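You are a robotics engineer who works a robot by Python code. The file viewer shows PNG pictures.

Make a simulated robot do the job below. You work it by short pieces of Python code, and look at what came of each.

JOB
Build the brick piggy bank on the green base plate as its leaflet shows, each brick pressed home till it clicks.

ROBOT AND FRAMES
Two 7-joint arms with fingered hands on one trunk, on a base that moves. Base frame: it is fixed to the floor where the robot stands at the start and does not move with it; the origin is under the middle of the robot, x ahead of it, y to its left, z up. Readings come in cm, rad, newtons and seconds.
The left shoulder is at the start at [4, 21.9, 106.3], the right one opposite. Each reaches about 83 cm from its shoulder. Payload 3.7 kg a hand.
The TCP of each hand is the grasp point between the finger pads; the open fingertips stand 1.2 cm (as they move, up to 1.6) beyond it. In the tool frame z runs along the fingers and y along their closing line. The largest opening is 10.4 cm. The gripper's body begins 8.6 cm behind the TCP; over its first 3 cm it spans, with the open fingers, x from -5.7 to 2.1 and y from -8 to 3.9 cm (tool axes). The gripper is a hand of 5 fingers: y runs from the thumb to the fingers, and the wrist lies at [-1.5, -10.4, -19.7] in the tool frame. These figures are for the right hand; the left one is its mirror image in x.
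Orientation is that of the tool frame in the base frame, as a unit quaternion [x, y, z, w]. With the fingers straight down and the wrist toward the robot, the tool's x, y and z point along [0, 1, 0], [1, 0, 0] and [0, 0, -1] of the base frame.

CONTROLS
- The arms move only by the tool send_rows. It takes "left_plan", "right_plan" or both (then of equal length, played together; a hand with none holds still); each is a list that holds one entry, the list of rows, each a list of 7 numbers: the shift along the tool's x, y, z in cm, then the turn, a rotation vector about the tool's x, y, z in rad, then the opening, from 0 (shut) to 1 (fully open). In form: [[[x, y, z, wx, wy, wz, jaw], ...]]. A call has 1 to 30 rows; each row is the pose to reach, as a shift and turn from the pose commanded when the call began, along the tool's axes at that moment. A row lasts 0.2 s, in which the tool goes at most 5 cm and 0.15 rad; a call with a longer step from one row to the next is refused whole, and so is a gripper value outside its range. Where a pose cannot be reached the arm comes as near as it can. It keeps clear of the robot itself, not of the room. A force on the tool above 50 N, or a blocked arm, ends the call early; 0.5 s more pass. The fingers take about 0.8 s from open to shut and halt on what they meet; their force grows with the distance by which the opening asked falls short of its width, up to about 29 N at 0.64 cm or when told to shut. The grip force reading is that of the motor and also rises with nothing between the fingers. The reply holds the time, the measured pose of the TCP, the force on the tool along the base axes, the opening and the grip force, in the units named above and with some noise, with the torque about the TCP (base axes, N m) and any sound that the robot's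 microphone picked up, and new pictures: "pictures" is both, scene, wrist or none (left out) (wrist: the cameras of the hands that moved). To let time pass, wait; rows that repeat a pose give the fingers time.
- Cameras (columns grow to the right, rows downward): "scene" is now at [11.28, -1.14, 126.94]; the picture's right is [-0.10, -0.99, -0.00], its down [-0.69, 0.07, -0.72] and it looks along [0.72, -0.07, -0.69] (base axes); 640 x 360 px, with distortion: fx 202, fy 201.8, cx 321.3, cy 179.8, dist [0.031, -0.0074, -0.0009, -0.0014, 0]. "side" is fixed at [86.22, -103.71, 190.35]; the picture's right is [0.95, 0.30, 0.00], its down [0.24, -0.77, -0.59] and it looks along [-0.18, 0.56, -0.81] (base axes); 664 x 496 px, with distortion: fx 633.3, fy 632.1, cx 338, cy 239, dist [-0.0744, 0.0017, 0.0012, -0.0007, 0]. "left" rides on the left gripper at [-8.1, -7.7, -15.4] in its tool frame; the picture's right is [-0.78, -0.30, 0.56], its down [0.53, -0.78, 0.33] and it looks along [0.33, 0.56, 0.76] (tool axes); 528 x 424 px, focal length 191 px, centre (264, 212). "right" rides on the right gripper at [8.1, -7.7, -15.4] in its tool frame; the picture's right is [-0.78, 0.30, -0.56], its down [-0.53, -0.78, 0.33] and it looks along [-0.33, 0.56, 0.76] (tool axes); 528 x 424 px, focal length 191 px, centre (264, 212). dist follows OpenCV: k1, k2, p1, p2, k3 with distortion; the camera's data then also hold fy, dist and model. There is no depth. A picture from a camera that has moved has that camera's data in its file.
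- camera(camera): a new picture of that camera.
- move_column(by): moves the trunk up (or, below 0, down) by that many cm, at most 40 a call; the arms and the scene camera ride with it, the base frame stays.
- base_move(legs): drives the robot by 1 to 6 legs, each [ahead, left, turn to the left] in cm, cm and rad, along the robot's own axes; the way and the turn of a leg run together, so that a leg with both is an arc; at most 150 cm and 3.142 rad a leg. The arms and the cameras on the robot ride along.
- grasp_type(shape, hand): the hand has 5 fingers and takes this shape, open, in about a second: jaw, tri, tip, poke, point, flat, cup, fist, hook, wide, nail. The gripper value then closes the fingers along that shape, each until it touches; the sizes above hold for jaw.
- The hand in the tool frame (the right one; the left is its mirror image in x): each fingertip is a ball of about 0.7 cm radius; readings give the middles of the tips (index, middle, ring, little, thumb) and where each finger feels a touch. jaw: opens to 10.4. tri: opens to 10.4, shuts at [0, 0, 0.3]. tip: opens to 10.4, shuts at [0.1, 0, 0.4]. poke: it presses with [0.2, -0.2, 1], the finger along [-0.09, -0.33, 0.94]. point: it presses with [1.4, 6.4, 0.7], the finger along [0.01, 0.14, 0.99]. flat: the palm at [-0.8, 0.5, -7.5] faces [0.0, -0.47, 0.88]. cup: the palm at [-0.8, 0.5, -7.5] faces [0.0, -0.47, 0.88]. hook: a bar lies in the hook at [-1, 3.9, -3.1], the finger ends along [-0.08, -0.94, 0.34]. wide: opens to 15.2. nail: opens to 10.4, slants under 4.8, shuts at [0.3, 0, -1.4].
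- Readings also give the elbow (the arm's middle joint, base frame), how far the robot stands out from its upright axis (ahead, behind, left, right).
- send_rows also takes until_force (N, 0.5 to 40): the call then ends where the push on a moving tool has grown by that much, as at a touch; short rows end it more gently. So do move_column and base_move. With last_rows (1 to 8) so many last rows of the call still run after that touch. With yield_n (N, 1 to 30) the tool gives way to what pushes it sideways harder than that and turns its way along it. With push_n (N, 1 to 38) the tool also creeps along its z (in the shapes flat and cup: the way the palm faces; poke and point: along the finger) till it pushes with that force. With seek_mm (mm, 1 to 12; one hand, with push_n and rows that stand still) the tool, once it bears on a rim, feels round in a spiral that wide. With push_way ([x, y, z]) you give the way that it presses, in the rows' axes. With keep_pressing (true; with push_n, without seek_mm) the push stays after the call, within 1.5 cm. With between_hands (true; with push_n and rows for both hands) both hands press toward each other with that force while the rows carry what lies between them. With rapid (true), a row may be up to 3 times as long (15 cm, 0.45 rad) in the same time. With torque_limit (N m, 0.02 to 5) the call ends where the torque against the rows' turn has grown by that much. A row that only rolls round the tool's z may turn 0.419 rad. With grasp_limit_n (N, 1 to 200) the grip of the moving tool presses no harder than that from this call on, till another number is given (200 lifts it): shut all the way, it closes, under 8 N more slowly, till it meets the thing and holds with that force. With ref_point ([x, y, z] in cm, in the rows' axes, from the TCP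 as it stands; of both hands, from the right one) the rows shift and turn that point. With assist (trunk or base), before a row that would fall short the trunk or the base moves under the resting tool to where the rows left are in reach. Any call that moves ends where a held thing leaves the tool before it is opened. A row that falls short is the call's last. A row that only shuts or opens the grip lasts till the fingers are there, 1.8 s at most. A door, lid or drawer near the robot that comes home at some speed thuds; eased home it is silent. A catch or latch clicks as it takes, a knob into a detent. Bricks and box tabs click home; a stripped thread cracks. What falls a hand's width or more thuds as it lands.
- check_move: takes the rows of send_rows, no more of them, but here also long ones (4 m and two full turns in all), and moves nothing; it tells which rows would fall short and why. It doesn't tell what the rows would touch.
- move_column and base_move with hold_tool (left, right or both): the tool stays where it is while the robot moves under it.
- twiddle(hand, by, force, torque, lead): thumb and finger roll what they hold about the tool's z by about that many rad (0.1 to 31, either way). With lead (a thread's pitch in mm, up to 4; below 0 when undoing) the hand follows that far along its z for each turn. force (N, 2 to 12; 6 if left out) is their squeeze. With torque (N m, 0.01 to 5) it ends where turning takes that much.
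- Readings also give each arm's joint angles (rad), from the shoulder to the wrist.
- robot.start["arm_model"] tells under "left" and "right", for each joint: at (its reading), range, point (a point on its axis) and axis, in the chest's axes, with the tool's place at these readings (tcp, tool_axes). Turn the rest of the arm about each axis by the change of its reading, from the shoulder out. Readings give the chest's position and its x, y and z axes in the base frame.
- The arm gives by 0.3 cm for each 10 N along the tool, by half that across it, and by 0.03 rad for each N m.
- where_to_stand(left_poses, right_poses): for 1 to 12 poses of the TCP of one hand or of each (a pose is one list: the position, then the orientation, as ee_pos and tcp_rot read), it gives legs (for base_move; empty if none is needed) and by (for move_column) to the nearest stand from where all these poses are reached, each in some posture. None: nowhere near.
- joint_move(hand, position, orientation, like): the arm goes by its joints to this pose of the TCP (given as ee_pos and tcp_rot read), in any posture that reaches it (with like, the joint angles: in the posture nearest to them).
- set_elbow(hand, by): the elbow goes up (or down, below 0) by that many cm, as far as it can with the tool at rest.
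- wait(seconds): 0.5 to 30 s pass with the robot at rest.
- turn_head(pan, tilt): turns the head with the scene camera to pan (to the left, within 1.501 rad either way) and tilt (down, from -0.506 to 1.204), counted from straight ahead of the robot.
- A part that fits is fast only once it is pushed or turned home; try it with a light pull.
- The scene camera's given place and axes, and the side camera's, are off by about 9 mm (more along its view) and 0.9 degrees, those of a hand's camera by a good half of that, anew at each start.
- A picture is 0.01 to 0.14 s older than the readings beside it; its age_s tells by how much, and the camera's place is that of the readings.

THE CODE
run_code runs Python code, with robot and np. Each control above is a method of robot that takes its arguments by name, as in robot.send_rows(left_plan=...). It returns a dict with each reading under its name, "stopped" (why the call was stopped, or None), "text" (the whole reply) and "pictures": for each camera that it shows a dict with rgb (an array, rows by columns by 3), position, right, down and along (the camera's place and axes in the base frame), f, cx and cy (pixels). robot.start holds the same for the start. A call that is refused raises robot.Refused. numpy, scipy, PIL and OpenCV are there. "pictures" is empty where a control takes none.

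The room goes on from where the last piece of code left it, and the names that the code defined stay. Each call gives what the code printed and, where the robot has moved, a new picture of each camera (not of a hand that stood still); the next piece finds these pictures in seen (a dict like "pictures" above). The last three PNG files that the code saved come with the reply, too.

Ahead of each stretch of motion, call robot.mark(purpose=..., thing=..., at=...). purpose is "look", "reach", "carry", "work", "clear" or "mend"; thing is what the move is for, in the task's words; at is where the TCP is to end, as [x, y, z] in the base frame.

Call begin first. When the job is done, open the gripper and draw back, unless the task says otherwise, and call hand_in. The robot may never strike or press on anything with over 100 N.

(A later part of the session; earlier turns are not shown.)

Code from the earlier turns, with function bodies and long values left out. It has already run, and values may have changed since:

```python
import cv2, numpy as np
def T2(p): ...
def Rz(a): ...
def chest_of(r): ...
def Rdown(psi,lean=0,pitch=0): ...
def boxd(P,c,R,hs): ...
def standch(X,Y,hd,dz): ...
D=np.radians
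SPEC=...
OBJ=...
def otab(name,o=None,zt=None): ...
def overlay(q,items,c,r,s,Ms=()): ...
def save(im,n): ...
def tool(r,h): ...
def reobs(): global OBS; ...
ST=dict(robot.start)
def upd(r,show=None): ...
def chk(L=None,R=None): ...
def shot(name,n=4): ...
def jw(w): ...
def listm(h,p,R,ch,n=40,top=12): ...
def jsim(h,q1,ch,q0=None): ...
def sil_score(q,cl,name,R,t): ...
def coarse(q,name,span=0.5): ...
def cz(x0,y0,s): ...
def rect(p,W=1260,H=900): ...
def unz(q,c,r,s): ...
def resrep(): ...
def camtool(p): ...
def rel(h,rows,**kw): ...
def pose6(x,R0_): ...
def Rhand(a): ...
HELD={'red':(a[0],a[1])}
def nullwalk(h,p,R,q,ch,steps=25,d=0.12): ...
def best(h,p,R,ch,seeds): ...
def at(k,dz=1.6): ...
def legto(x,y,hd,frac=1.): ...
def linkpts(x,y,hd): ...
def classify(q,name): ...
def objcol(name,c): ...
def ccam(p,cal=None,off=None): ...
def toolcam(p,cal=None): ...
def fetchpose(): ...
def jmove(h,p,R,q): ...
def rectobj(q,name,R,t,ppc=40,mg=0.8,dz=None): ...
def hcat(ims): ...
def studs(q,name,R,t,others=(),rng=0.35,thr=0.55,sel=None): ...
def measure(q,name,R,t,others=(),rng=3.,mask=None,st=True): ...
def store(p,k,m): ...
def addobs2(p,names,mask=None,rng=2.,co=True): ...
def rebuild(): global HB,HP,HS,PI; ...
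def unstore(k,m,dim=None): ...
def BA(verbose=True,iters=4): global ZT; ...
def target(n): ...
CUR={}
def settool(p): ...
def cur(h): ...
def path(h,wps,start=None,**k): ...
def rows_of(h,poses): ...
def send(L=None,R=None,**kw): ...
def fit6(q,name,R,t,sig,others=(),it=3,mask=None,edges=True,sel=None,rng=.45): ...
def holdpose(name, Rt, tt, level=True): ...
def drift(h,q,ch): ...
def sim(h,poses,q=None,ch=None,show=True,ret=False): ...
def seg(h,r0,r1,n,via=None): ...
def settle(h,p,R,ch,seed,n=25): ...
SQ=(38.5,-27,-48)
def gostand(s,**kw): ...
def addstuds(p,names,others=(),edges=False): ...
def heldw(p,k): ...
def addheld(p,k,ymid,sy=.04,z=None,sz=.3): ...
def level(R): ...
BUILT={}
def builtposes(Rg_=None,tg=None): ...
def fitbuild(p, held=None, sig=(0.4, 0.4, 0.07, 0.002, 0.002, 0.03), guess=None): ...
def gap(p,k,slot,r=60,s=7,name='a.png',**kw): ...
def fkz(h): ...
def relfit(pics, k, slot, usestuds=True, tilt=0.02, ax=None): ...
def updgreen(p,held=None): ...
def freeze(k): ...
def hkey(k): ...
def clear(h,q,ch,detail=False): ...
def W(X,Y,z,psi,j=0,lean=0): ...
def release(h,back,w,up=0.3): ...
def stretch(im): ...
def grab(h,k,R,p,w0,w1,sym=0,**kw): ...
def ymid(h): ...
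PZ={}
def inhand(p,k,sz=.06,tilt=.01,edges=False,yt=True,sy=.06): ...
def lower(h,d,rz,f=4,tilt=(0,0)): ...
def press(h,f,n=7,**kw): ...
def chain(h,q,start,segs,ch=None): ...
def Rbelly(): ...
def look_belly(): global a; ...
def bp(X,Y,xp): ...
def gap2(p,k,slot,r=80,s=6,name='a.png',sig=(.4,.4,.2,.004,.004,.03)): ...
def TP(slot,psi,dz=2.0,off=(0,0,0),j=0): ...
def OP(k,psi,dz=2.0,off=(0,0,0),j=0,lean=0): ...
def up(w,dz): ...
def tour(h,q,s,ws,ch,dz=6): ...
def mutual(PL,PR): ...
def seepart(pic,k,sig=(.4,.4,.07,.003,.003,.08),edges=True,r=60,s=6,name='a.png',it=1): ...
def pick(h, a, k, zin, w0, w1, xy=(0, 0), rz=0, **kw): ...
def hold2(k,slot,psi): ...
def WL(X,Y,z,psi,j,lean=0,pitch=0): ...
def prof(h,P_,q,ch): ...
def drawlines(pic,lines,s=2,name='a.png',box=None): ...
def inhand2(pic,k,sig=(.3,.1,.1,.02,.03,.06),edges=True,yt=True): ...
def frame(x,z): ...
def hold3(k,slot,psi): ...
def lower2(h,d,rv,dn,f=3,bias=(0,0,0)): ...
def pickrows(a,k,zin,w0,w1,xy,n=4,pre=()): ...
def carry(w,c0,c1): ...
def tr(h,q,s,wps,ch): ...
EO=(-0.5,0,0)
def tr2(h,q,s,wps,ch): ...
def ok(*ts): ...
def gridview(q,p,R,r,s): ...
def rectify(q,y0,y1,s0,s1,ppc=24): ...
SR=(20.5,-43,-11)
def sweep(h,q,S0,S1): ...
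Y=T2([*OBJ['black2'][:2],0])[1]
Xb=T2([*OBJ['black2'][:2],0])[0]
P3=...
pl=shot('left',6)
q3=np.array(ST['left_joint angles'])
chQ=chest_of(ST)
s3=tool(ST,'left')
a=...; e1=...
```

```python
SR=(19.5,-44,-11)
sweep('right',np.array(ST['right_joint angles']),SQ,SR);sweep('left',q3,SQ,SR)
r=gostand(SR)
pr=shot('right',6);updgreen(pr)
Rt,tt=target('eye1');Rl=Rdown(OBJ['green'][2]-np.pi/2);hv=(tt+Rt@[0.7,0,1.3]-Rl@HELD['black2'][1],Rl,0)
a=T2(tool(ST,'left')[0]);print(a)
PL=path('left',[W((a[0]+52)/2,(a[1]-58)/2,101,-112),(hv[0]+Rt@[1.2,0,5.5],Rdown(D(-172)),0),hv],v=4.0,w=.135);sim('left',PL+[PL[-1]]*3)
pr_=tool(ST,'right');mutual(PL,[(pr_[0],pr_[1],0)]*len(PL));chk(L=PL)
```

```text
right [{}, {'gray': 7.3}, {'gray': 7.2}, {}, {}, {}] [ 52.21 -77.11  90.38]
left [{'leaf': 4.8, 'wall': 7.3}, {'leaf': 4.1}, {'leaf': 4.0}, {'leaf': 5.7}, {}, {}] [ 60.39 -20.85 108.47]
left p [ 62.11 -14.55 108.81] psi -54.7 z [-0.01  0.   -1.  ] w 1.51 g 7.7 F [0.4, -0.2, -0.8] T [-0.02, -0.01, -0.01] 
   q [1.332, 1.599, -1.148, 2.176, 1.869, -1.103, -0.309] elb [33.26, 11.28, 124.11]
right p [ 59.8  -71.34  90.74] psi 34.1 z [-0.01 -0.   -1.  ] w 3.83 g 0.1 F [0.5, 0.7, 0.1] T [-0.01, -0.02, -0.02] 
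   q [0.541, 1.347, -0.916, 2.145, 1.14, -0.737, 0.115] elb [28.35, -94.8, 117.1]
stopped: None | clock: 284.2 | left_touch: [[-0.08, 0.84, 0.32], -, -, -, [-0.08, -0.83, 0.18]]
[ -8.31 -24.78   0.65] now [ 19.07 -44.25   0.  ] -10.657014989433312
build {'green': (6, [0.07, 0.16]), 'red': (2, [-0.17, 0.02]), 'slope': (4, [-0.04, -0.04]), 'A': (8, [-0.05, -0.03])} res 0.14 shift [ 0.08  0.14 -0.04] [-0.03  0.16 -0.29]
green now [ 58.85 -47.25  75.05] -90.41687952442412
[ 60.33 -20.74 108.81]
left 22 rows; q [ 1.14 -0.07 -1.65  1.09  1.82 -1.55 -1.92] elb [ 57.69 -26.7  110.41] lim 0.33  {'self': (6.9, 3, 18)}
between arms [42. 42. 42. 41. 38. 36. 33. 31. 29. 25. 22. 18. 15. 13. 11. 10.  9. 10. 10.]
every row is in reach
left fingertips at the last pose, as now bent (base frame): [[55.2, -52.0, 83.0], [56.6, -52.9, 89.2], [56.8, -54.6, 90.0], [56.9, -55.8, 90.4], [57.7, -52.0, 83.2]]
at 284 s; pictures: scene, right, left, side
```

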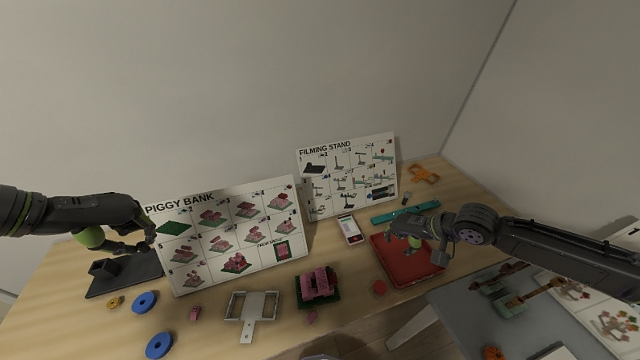

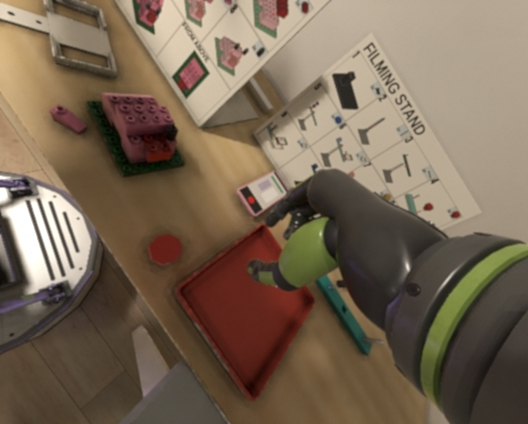

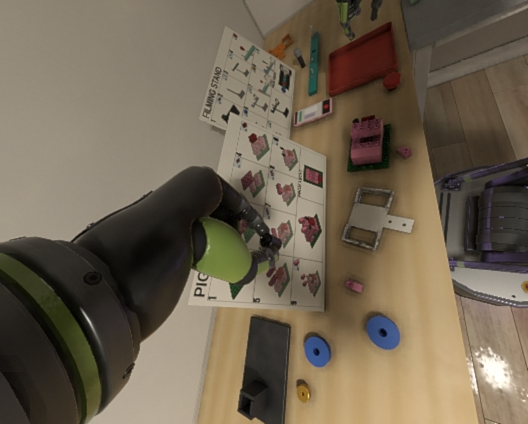

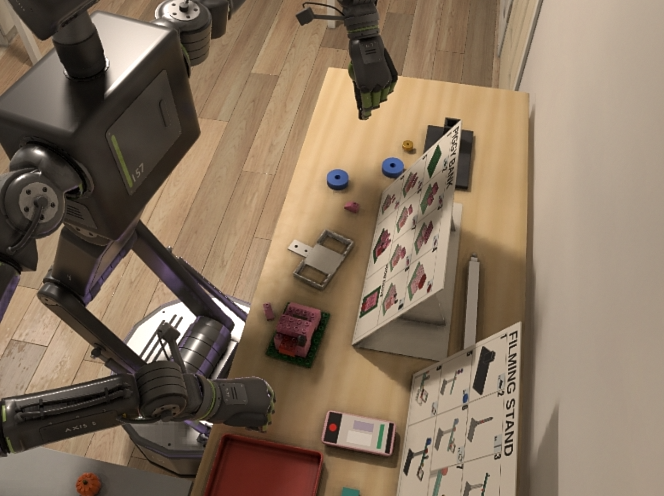

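```python
r=send(L=PL)
pl=shot('left',6);d,rz=gap(pl,'black2','eye1',r=55,s=9,edges=True)
```

```text
left p [ 56.32 -52.18  83.45] psi 179.6 z [ 0.  0. -1.] w 1.5 g 7.4 F [-0.4, 0.4, 0.4] T [0.02, 0.0, 0.0] 
   q [1.114, -0.049, -1.592, 1.124, 1.766, -1.576, -1.899] elb [57.31, -26.47, 109.65]
stopped: None | clock: 288.5 | left_touch: [[-0.08, 0.7, 0.27], -, -, -, [-0.14, -0.82, 0.28]] | left joints allow a turn about the tool's z of: [1.396, -3.491]
black2 t [-0.03  0.    1.92] turn [ 0.49  0.27 -1.09] pts 27 studs 0 res 0.51
build {'green': (11, [-0.04, 0.01]), 'red': (2, [-0.01, 0.16]), 'a14': (1, [-0.37, -0.2]), 'b14': (1, [0.01, -0.04]), 'slope': (4, [0.06, -0.09]), 'A': (8, [0.0, 0.02])} res 0.12 shift [0.07 0.09 0.05] [-0.02 -0.04 -0.29]
TO GO (tool axes) [-0.81  0.06  1.38] turn deg [-0. -0.  0.]
at 288 s; pictures: scene, left, side, a.png
```

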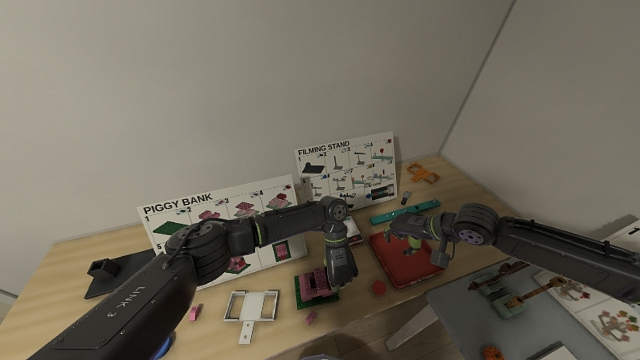

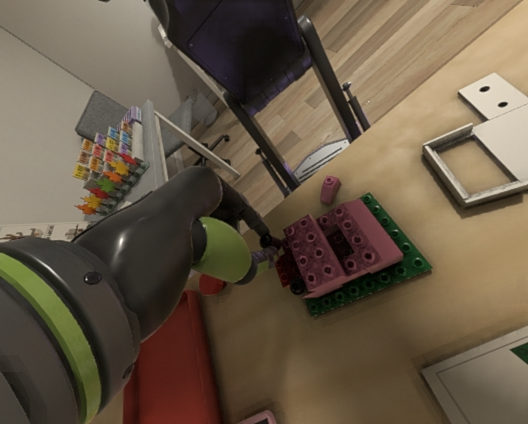

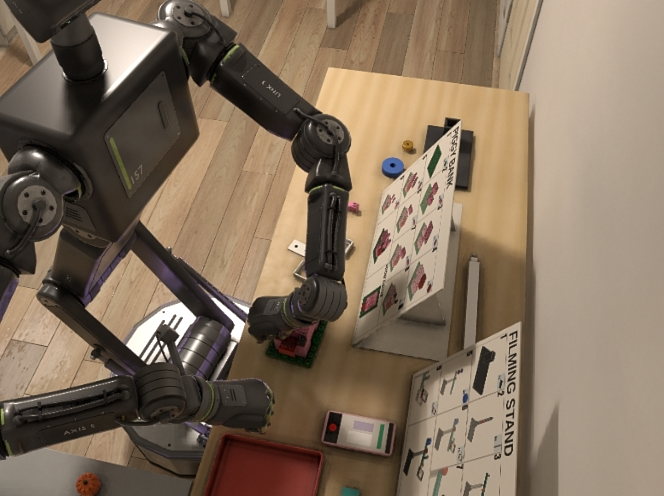

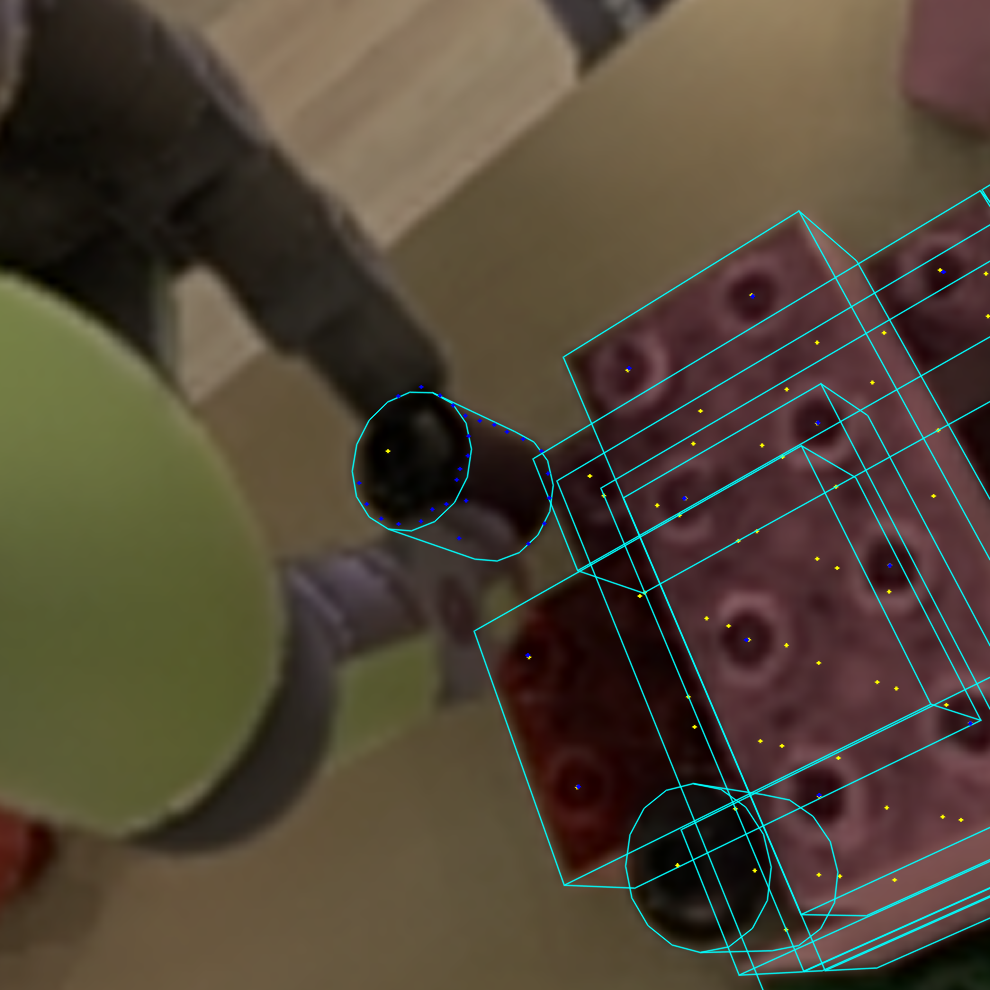

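```python
HELD['black2']=(np.diag([1.,-1,-1]),np.array([-0.07,-0.02,1.92]))
robot.mark(purpose='work',thing='second black round eye brick',at=[float(x) for x in target('eye1')[1]+[0,0,1.92]])
z0=fkz('left');r=rel('left',[[-0.33,0.03,0.25,0,0,0,0],[-0.57,0.06,0.52,0,0,0,0],[-0.65,0.07,0.8,0,0,0,0]]);CUR.pop('left',None);print(fkz('left')-z0)
pl=shot('left',6);d,rv=gap2(pl,'black2','eye1',r=45,s=10)
```

```text
left p [ 56.34 -51.31  82.56] psi 179.6 z [ 0.  0. -1.] w 1.5 g 6.9 F [-0.3, 0.9, 0.0] T [0.03, 0.03, 0.01] 
   q [1.1, -0.03, -1.597, 1.134, 1.756, -1.567, -1.908] elb [57.36, -25.92, 109.26]
stopped: None | clock: 290.0 | left_touch: [[-0.09, 0.79, 0.32], -, -, -, [-0.09, -0.76, 0.22]] | left joints allow a turn about the tool's z of: [1.396, -3.491]
[ 0.15  0.7  -0.81]
build {'green': (13, [0.02, -0.02]), 'a14': (1, [-0.59, 0.14]), 'b14': (1, [-0.11, -0.04]), 'slope': (4, [0.0, -0.23]), 'A': (8, [-0.1, 0.05])} res 0.11 shift [ 0.13  0.11 -0.01] [ 0.03  0.1  -0.28]
TO GO (tool axes) [-0.02 -0.05  0.52] turn deg [-0.16  0.17 -0.3 ] build up in tool [  -0.3    -0.29 -100.  ]
at 290 s; pictures: scene, left, side, a.png
```

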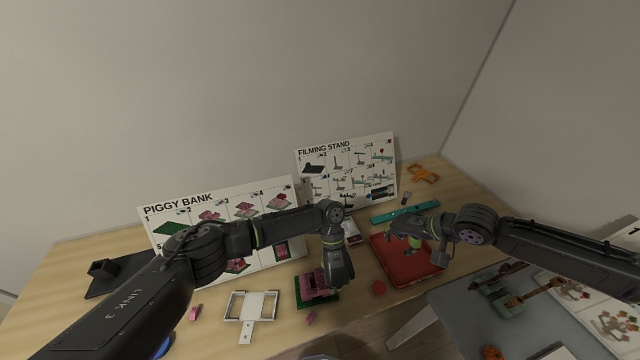

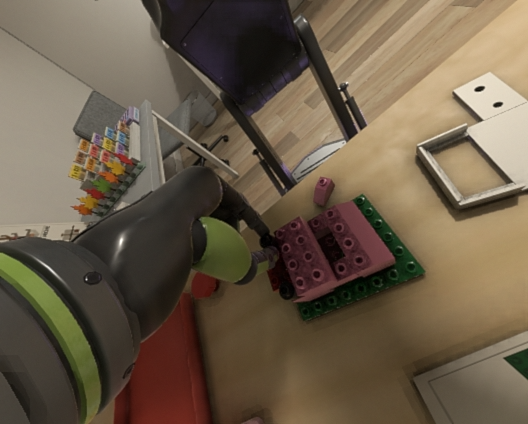

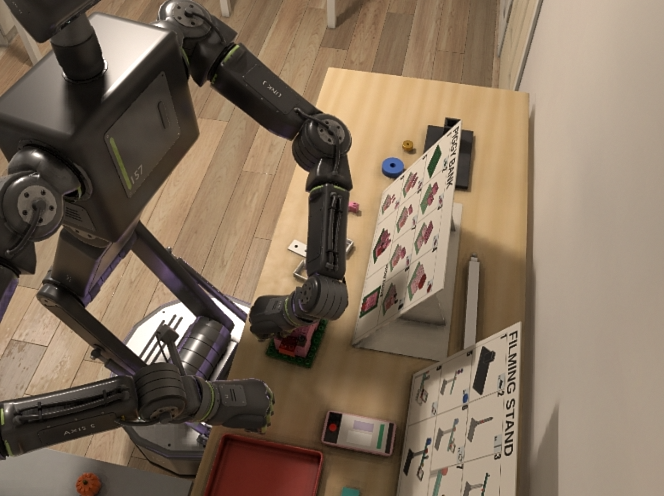

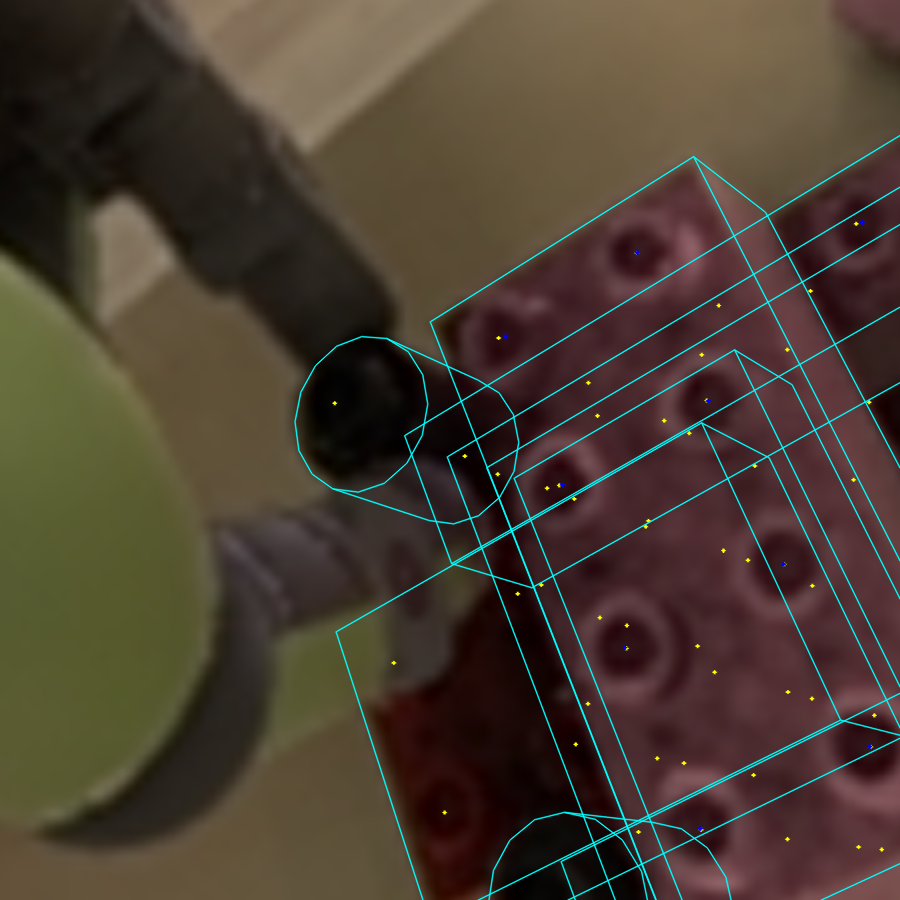

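```python
z0=fkz('left');r=rel('left',[[0,-0.03,z,0,0,0,0] for z in(0.1,0.25,0.4,0.55,0.7,0.85)],until_force=2.5);CUR.pop('left',None);print(fkz('left')-z0,r.get('heard'))
pl=shot('left',6);d,rv=gap2(pl,'black2','eye1',r=45,s=10)
```

```text
left p [ 56.39 -51.5   82.2 ] psi 179.6 z [ 0.  0. -1.] w 1.5 g 7.6 F [-0.1, 0.1, -1.1] T [0.01, -0.01, 0.03] 
   q [1.093, -0.033, -1.599, 1.126, 1.751, -1.566, -1.916] elb [57.17, -25.78, 109.02]
stopped: stopped in row 5 (left hand): the force on the tool changed by as much as was asked; the commanded pose now lies on the row's line, as far along as the tool got | clock: 291.5 | left_touch: [[-0.15, 0.72, 0.31], -, -, -, [-0.04, -0.79, 0.24]] | left joints allow a turn about the tool's z of: [1.396, -3.491] | stopped in row 5 (left hand): the force on the tool changed by as much as was asked; the commanded pose now lies on the row's line, as far along as the tool got
[-0.08  0.05 -0.37] None
build {'green': (13, [0.02, 0.01]), 'red': (1, [0.02, -0.08]), 'a14': (1, [-0.42, 0.08]), 'b14': (1, [-0.11, -0.07]), 'slope': (4, [0.09, -0.09]), 'A': (8, [-0.09, 0.05])} res 0.12 shift [ 0.22  0.17 -0.19] [-0.05  0.06 -0.37]
TO GO (tool axes) [-0.03 -0.07  0.17] turn deg [-0.12  0.07 -0.41] build up in tool [  -0.13   -0.21 -100.  ]
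at 292 s; pictures: scene, left, side, a.png
```

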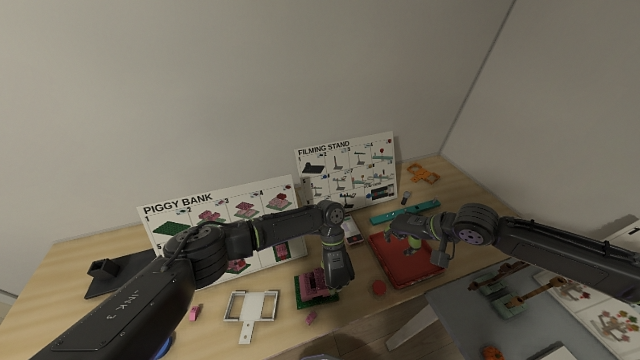

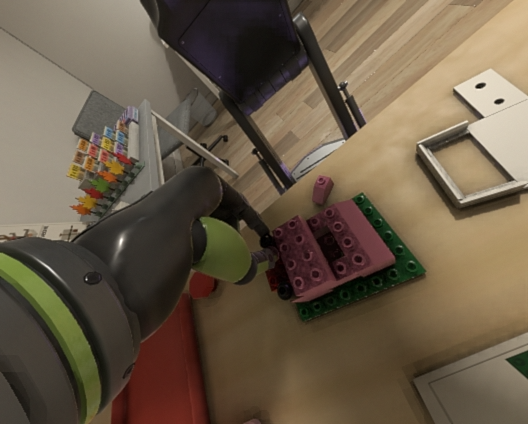

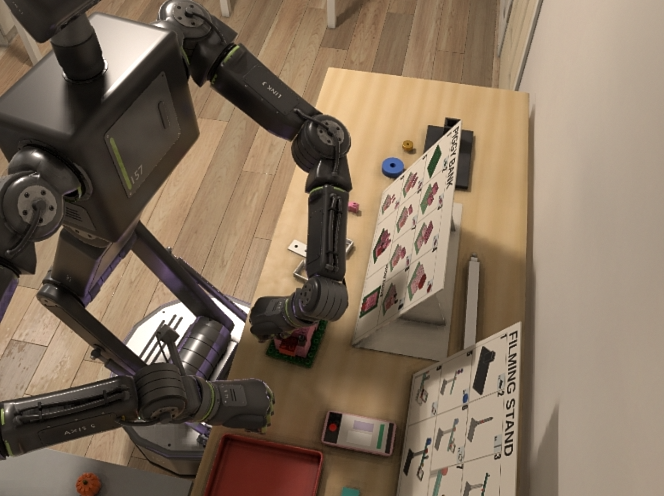

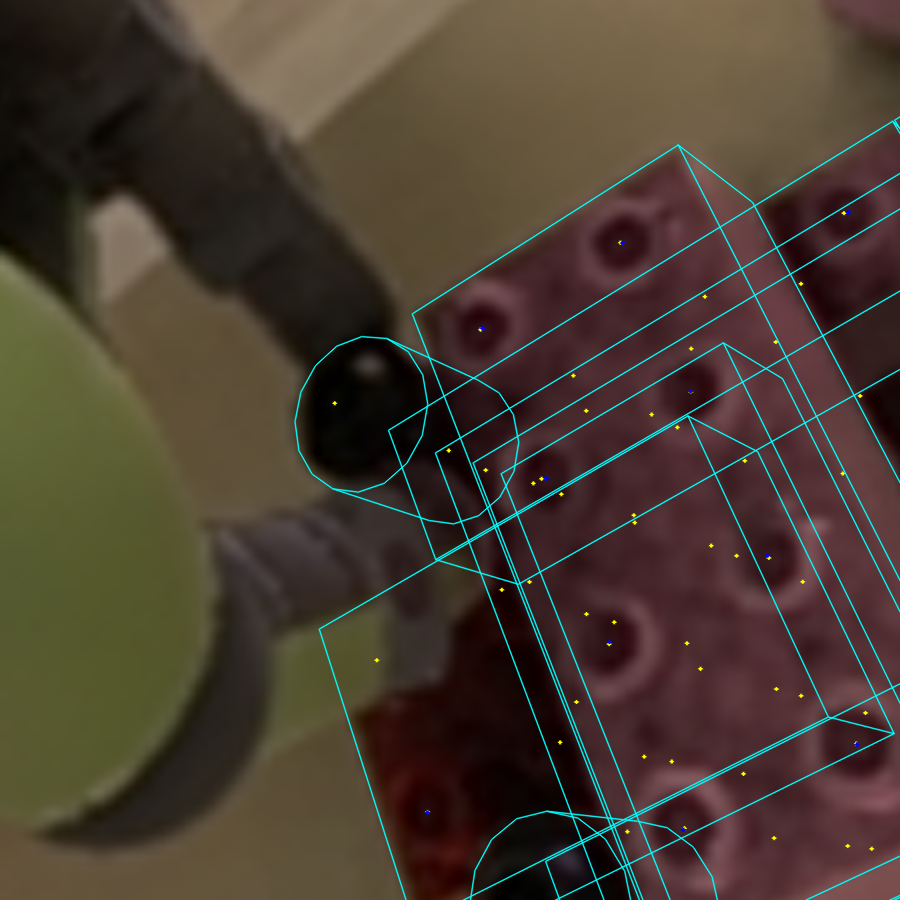

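```python
r=press('left',9,n=7,grasp_limit_n=13);CUR.pop('left',None)
pl=shot('left',6);d,rv=gap2(pl,'black2','eye1',r=45,s=10)
```

```text
left p [ 56.3  -51.62  81.79] psi 179.6 z [ 0.  0. -1.] w 1.49 g 13.1 F [0.3, 1.5, 9.0] T [0.04, 0.0, -0.02] 
   q [1.084, -0.038, -1.599, 1.108, 1.744, -1.564, -1.929] elb [57.12, -25.89, 108.79]
stopped: None | clock: 293.1 | left_mean force: [0.47, 0.64, 5.43] | left_touch: [[-0.16, 0.74, 0.38], -, -, -, [-0.21, -0.74, 0.22]] | right_mean force: [-0.03, -0.03, 0.0] | left joints allow a turn about the tool's z of: [1.396, -3.665] | heard: click
moved [ 0.07 -0.03 -0.49] HEARD click
build {'green': (13, [0.0, -0.01]), 'red': (1, [-0.73, -0.07]), 'a14': (1, [-0.89, -0.12]), 'b14': (1, [-0.24, -0.08]), 'slope': (4, [-0.0, -0.13]), 'A': (8, [0.01, 0.15])} res 0.1 shift [0.03 0.04 0.03] [ 0.01 -0.02 -0.22]
TO GO (tool axes) [-0.11 -0.07 -0.26] turn deg [-0.16 -0.01 -0.24] build up in tool [   0.02   -0.28 -100.  ]
at 293 s; pictures: scene, left, side, a.png
```

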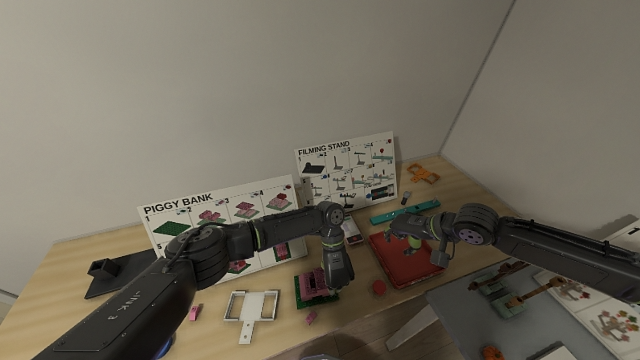

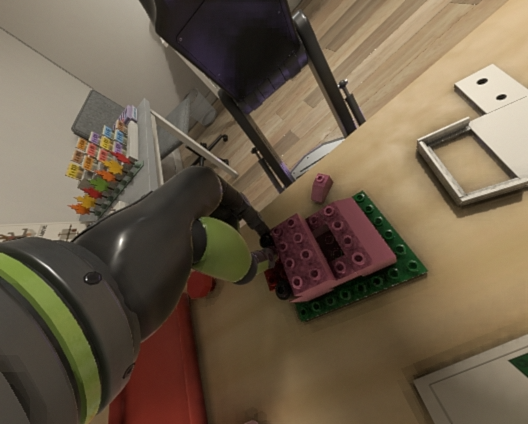

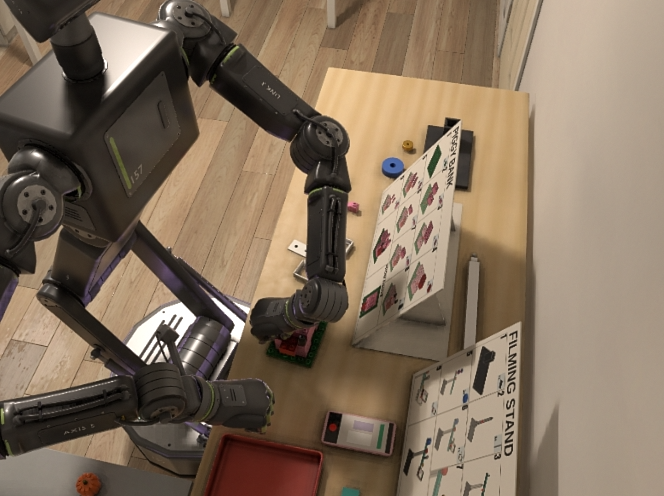

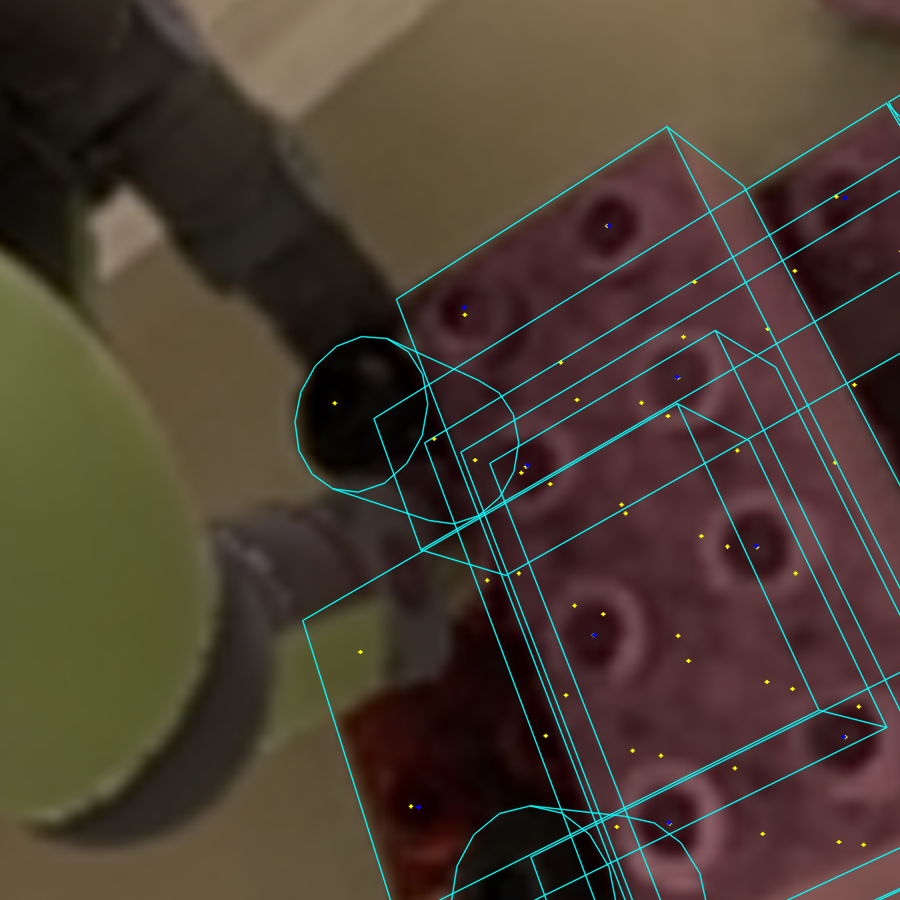

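```python
BUILT['black2']='eye1';updgreen(pl)
def fing(w):
    h=w/2
    return np.array([[-.1,h+.7,.4,.7],[-.2,h+1.3,-.7,.8],[-.3,h+1.7,-1.7,.8],[-.4,h+2.1,-2.7,1.0],[-.6,h+2,-5,1.1],[0,-h-.7,.3,.78],[0,-h-1.7,-1.4,1.05],[0,-h*.6-2.8,-3.5,1.],[0,-4.7,-6,2.2],
      [.8,2.3,-3.8,1],[2.5,2.3,-4.3,1],[4.2,2,-5,1],[.8,-.3,-3.8,.9],[2.5,-.5,-4.5,.9],[3.7,-.7,-5.2,.9]])
def bclear(P_,held=None):
    Rg_,tg=otab('green');ps=builtposes(Rg_,tg);out=[]
    for p,R,j in P_:
        S=fing(max(1.5,j*10.4))
        if held: Rh,th=HELD[held];S=np.vstack([S,[np.r_[th+Rh@[u,0,.8],.85] for u in(-.8,.8)]])
        Wd=S[:,:3]@R.T+p;m=(9,'',0)
        for k,Rk,tk in ps:
            nu,nv,h=SPEC[k][:3];v=boxd(Wd,tk+Rk@[0,0,(h+.4)/2],Rk,np.array([nu*.8,nv*.8,(h+.4)/2]))-S[:,3];m=min(m,(round(float(v.min()),1),k,int(v.argmin())))
        out.append(m)
    print(out)
EO=(-0.35,0,0)
pL,RL=tool(ST,'left');s0=(pL+RL@[1.0,0,-2.8],RL)
fall=np.degrees(OBJ['ear2'][2]);o=OP('ear2',fall-90,1.88,EO,j=jw(2.9));print(o[0],fall)
PL=path('left',[(np.array([53.2,-50,86]),Rdown(D(-168)),jw(2.9)),(o[0]+[-.2,-.3,6],Rdown(D(fall-93)),jw(2.9)),up(o,3)],start=s0,v=2.6,w=.12,j0=jw(2.9))
sim('left',PL+[o]);bclear(PL+[up(o,1.5),o])
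```

```text
build {'green': (13, [0.0, -0.01]), 'red': (1, [-0.74, -0.07]), 'a14': (1, [-0.89, -0.13]), 'b14': (1, [-0.24, -0.08]), 'slope': (4, [0.0, -0.13]), 'A': (8, [0.01, 0.15])} res 0.1 shift [0.03 0.04 0.03] [ 0.   -0.01 -0.22]
green now [ 58.81 -47.28  74.98] -90.19438972719273
[ 50.98 -44.26  76.89] -53.61864539656199
left 9 rows; q [ 0.91  0.4  -1.62  1.61  1.59 -1.09 -1.35] elb [ 53.94 -11.96 105.26] lim 0.38  {'self': (7.6, 3, 0)}
[(1.7, 'black2', 5), (2.4, 'A', 5), (2.6, 'A', 5), (2.5, 'A', 5), (3.2, 'A', 5), (3.0, 'slope', 5), (1.9, 'slope', 6), (1.2, 'slope', 6), (1.1, 'slope', 6), (0.6, 'slope', 8)]
at 293 s; pictures: none, as the robot has not moved
```

```python
robot.mark(purpose='clear',thing='second black round eye brick',at=[float(x) for x in s0[0]])
r=rel('left',[[0,0,-0.4,0,0,0,0],[0,0,-0.55,0,0,0,jw(2.2)],[0.1,0,-0.8,0,0,0,jw(2.8)],[0.4,0.1,-1.8,0,0,0,jw(2.9)],[0.8,0.5,-3.3,0,0,0,jw(2.9)]]);CUR.pop('left',None);HELD.pop('black2')
pl=shot('left',6);updgreen(pl)
(Rg_,tg),Ms,ps=fitbuild(pl);im=overlay(toolcam(pl),[a for a in ps if a[0] in('black1','black2','A','green')],(-2,-2,5),45,10)
save(hcat([im,overlay(toolcam(pl),[],(-2,-2,5),45,10)]),'b.png')
a=seepart(pl,'ear2',r=35,s=12,it=2);fall=np.degrees(OBJ['ear2'][2]);o=OP('ear2',fall-90,1.88,EO,j=jw(2.9))
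PL=path('left',[(np.array([53.0,-49.7,86]),Rdown(D(-166)),jw(2.9)),(o[0]+[-.2,-.3,6],Rdown(D(fall-93)),jw(2.9)),up(o,2.8)],v=2.6,w=.12);bclear(PL)
if r['stopped'] is None and abs(fall+53.6)<8:
    robot.mark(purpose='reach',thing='pink slope ear',at=[float(x) for x in o[0]])
    r=send(L=PL);pl=shot('left',6);a=seepart(pl,'ear2',r=40,s=11,it=2)
```

```text
left p [ 55.86 -52.36  84.64] psi 179.6 z [ 0.  0. -1.] w 2.9 g 0.1 F [0.4, 0.1, -0.3] T [0.0, -0.01, 0.0] 
   q [1.119, -0.04, -1.566, 1.169, 1.761, -1.593, -1.859] elb [57.68, -26.04, 109.9]
stopped: None | clock: 294.6 | left joints allow a turn about the tool's z of: [1.571, -3.316]
build {'green': (10, [-0.01, 0.0]), 'red': (2, [-0.17, 0.05]), 'a14': (1, [-0.17, 0.07]), 'b14': (1, [-0.38, -0.17]), 'slope': (4, [-0.01, -0.04]), 'A': (8, [0.05, 0.03])} res 0.1 shift [-0.12 -0.12 -0.02] [ 0.01 -0.03  0.05]
green now [ 58.93 -47.16  75.03] -90.245015726138
build {'green': (10, [-0.0, 0.0]), 'red': (2, [-0.17, 0.05]), 'a14': (1, [-0.17, 0.08]), 'b14': (1, [-0.38, -0.17]), 'slope': (4, [-0.01, -0.04]), 'A': (8, [0.05, 0.03])} res 0.1 shift [-0.   -0.   -0.02] [ 0.01 -0.03  0.  ]
ear2 t [-7.67  4.93  9.68] turn [0.01 0.   0.28] pts 33 studs 1 res 0.21
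ear2 t [-7.67  4.94  9.7 ] turn [0.01 0.   0.37] pts 34 studs 1 res 0.23
ear2 at [ 51.14 -44.5   74.98] yaw -54.3
[(1.7, 'black2', 5), (2.3, 'black2', 5), (2.6, 'A', 5), (2.6, 'A', 5), (3.2, 'A', 5), (3.0, 'slope', 5), (1.9, 'slope', 6), (1.3, 'slope', 6)]
left p [ 50.76 -44.15  79.87] psi -144.3 z [-0. -0. -1.] w 3.07 g 0.0 F [0.3, -0.3, -0.2] T [0.02, -0.03, 0.01] 
   q [0.922, 0.431, -1.56, 1.703, 1.574, -1.155, -1.293] elb [54.04, -11.14, 105.79]
stopped: None | clock: 296.7 | left joints allow a turn about the tool's z of: [2.793, -3.316]
ear2 t [0.58 0.09 4.85] turn [0.03 0.01 0.56] pts 39 studs 1 res 0.18
ear2 t [0.58 0.09 4.86] turn [0.03 0.01 0.1 ] pts 39 studs 1 res 0.2
ear2 at [ 50.96 -44.6   75.  ] yaw -54.9
at 297 s; pictures: scene, left, side, b.png, a.png
```

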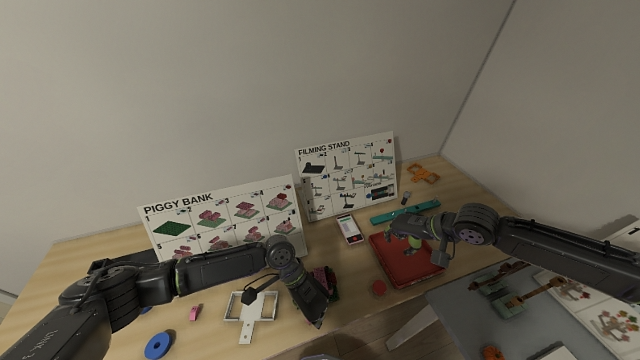

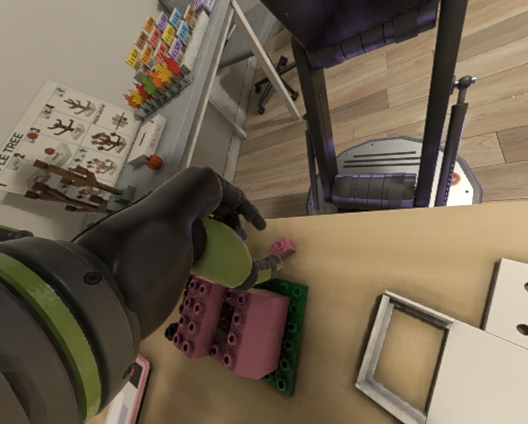

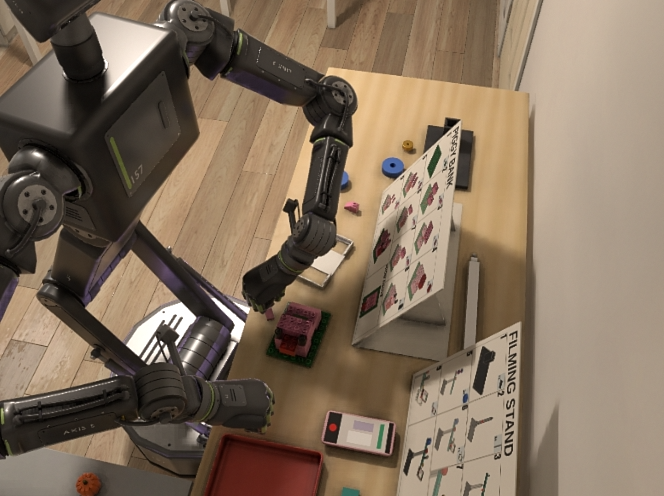

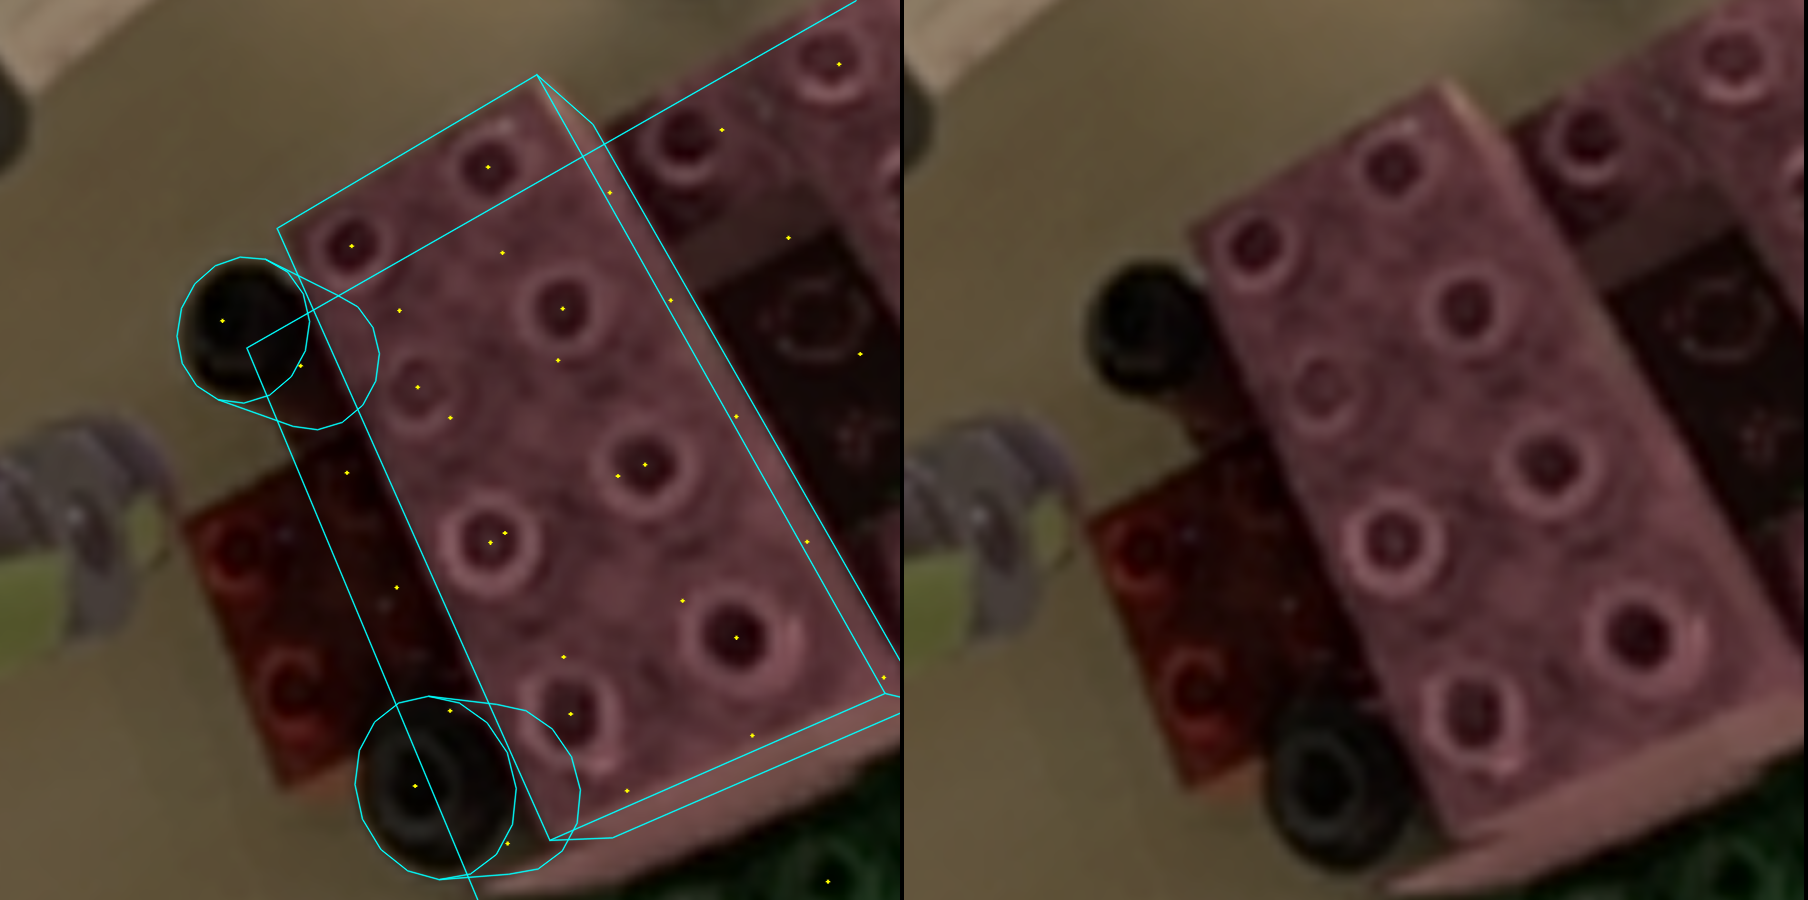

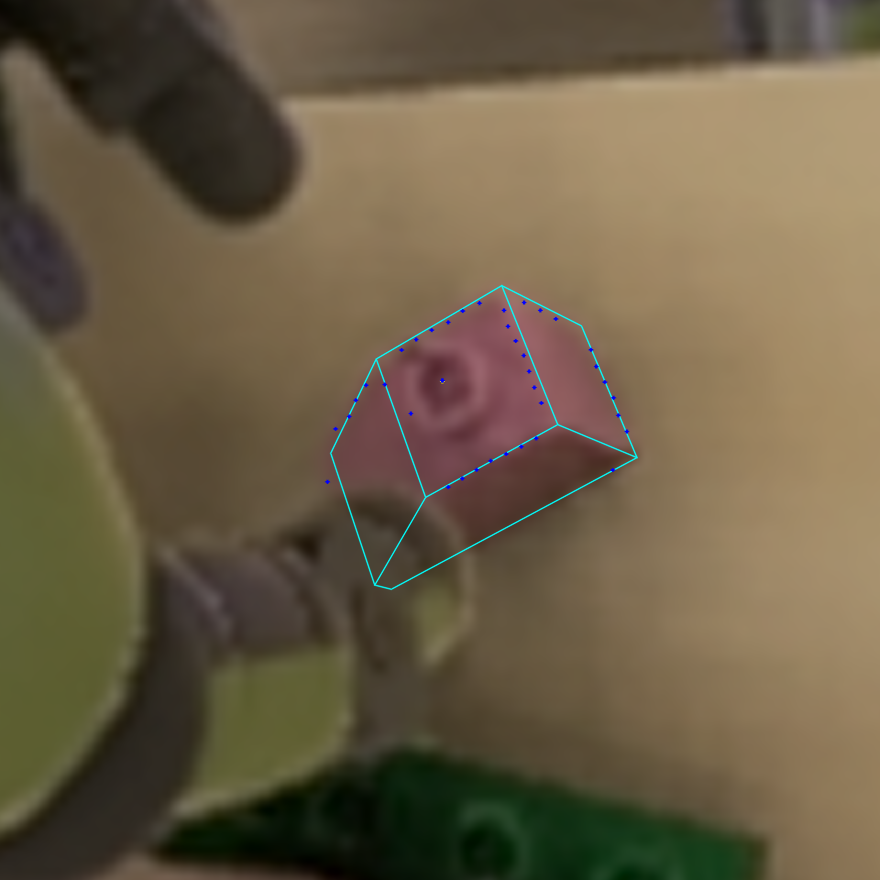

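```python
rows=pickrows(a,'ear2',1.87,2.7,1.95,(0.3,-0.03),n=3)
r=rel('left',rows,grasp_limit_n=10);CUR.pop('left',None);print(np.array(ST['left_fingertips'])[[0,4]])
pl=shot('left',6);a=inhand2(pl,'ear2');save(overlay(toolcam(pl),[('ear2',a[0],a[1])],(0,0,1),40,11,[a[2]]),'a.png')
```

```text
ear2 [0.28 0.12 2.99] 0.6271583140373198
left p [ 50.85 -44.36  76.73] psi -144.9 z [-0.  0. -1.] w 1.53 g 9.4 F [-0.7, 0.3, 0.0] T [-0.04, 0.03, -0.02] 
   q [0.892, 0.398, -1.593, 1.607, 1.574, -1.119, -1.37] elb [53.88, -11.65, 104.85]
stopped: None | clock: 298.9 | left_mean force: [0.11, 0.07, 0.27] | left_touch: [[-0.12, 0.8, 0.25], -, -, -, [-0.09, -0.79, 0.25]] | right_mean force: [0.05, 0.01, 0.1] | left joints allow a turn about the tool's z of: [2.793, -3.316]
[[-0.15  1.17  0.44]
 [ 0.02 -1.33  0.2 ]]
ear2 t [0.36 0.09 1.78] turn [0.49 1.55 1.8 ] pts 48 studs 1 res 0.38
up in tool [ -2.79   1.19 -99.95] x [99.91  3.15 -2.75]
at 299 s; pictures: scene, left, side, a.png
```

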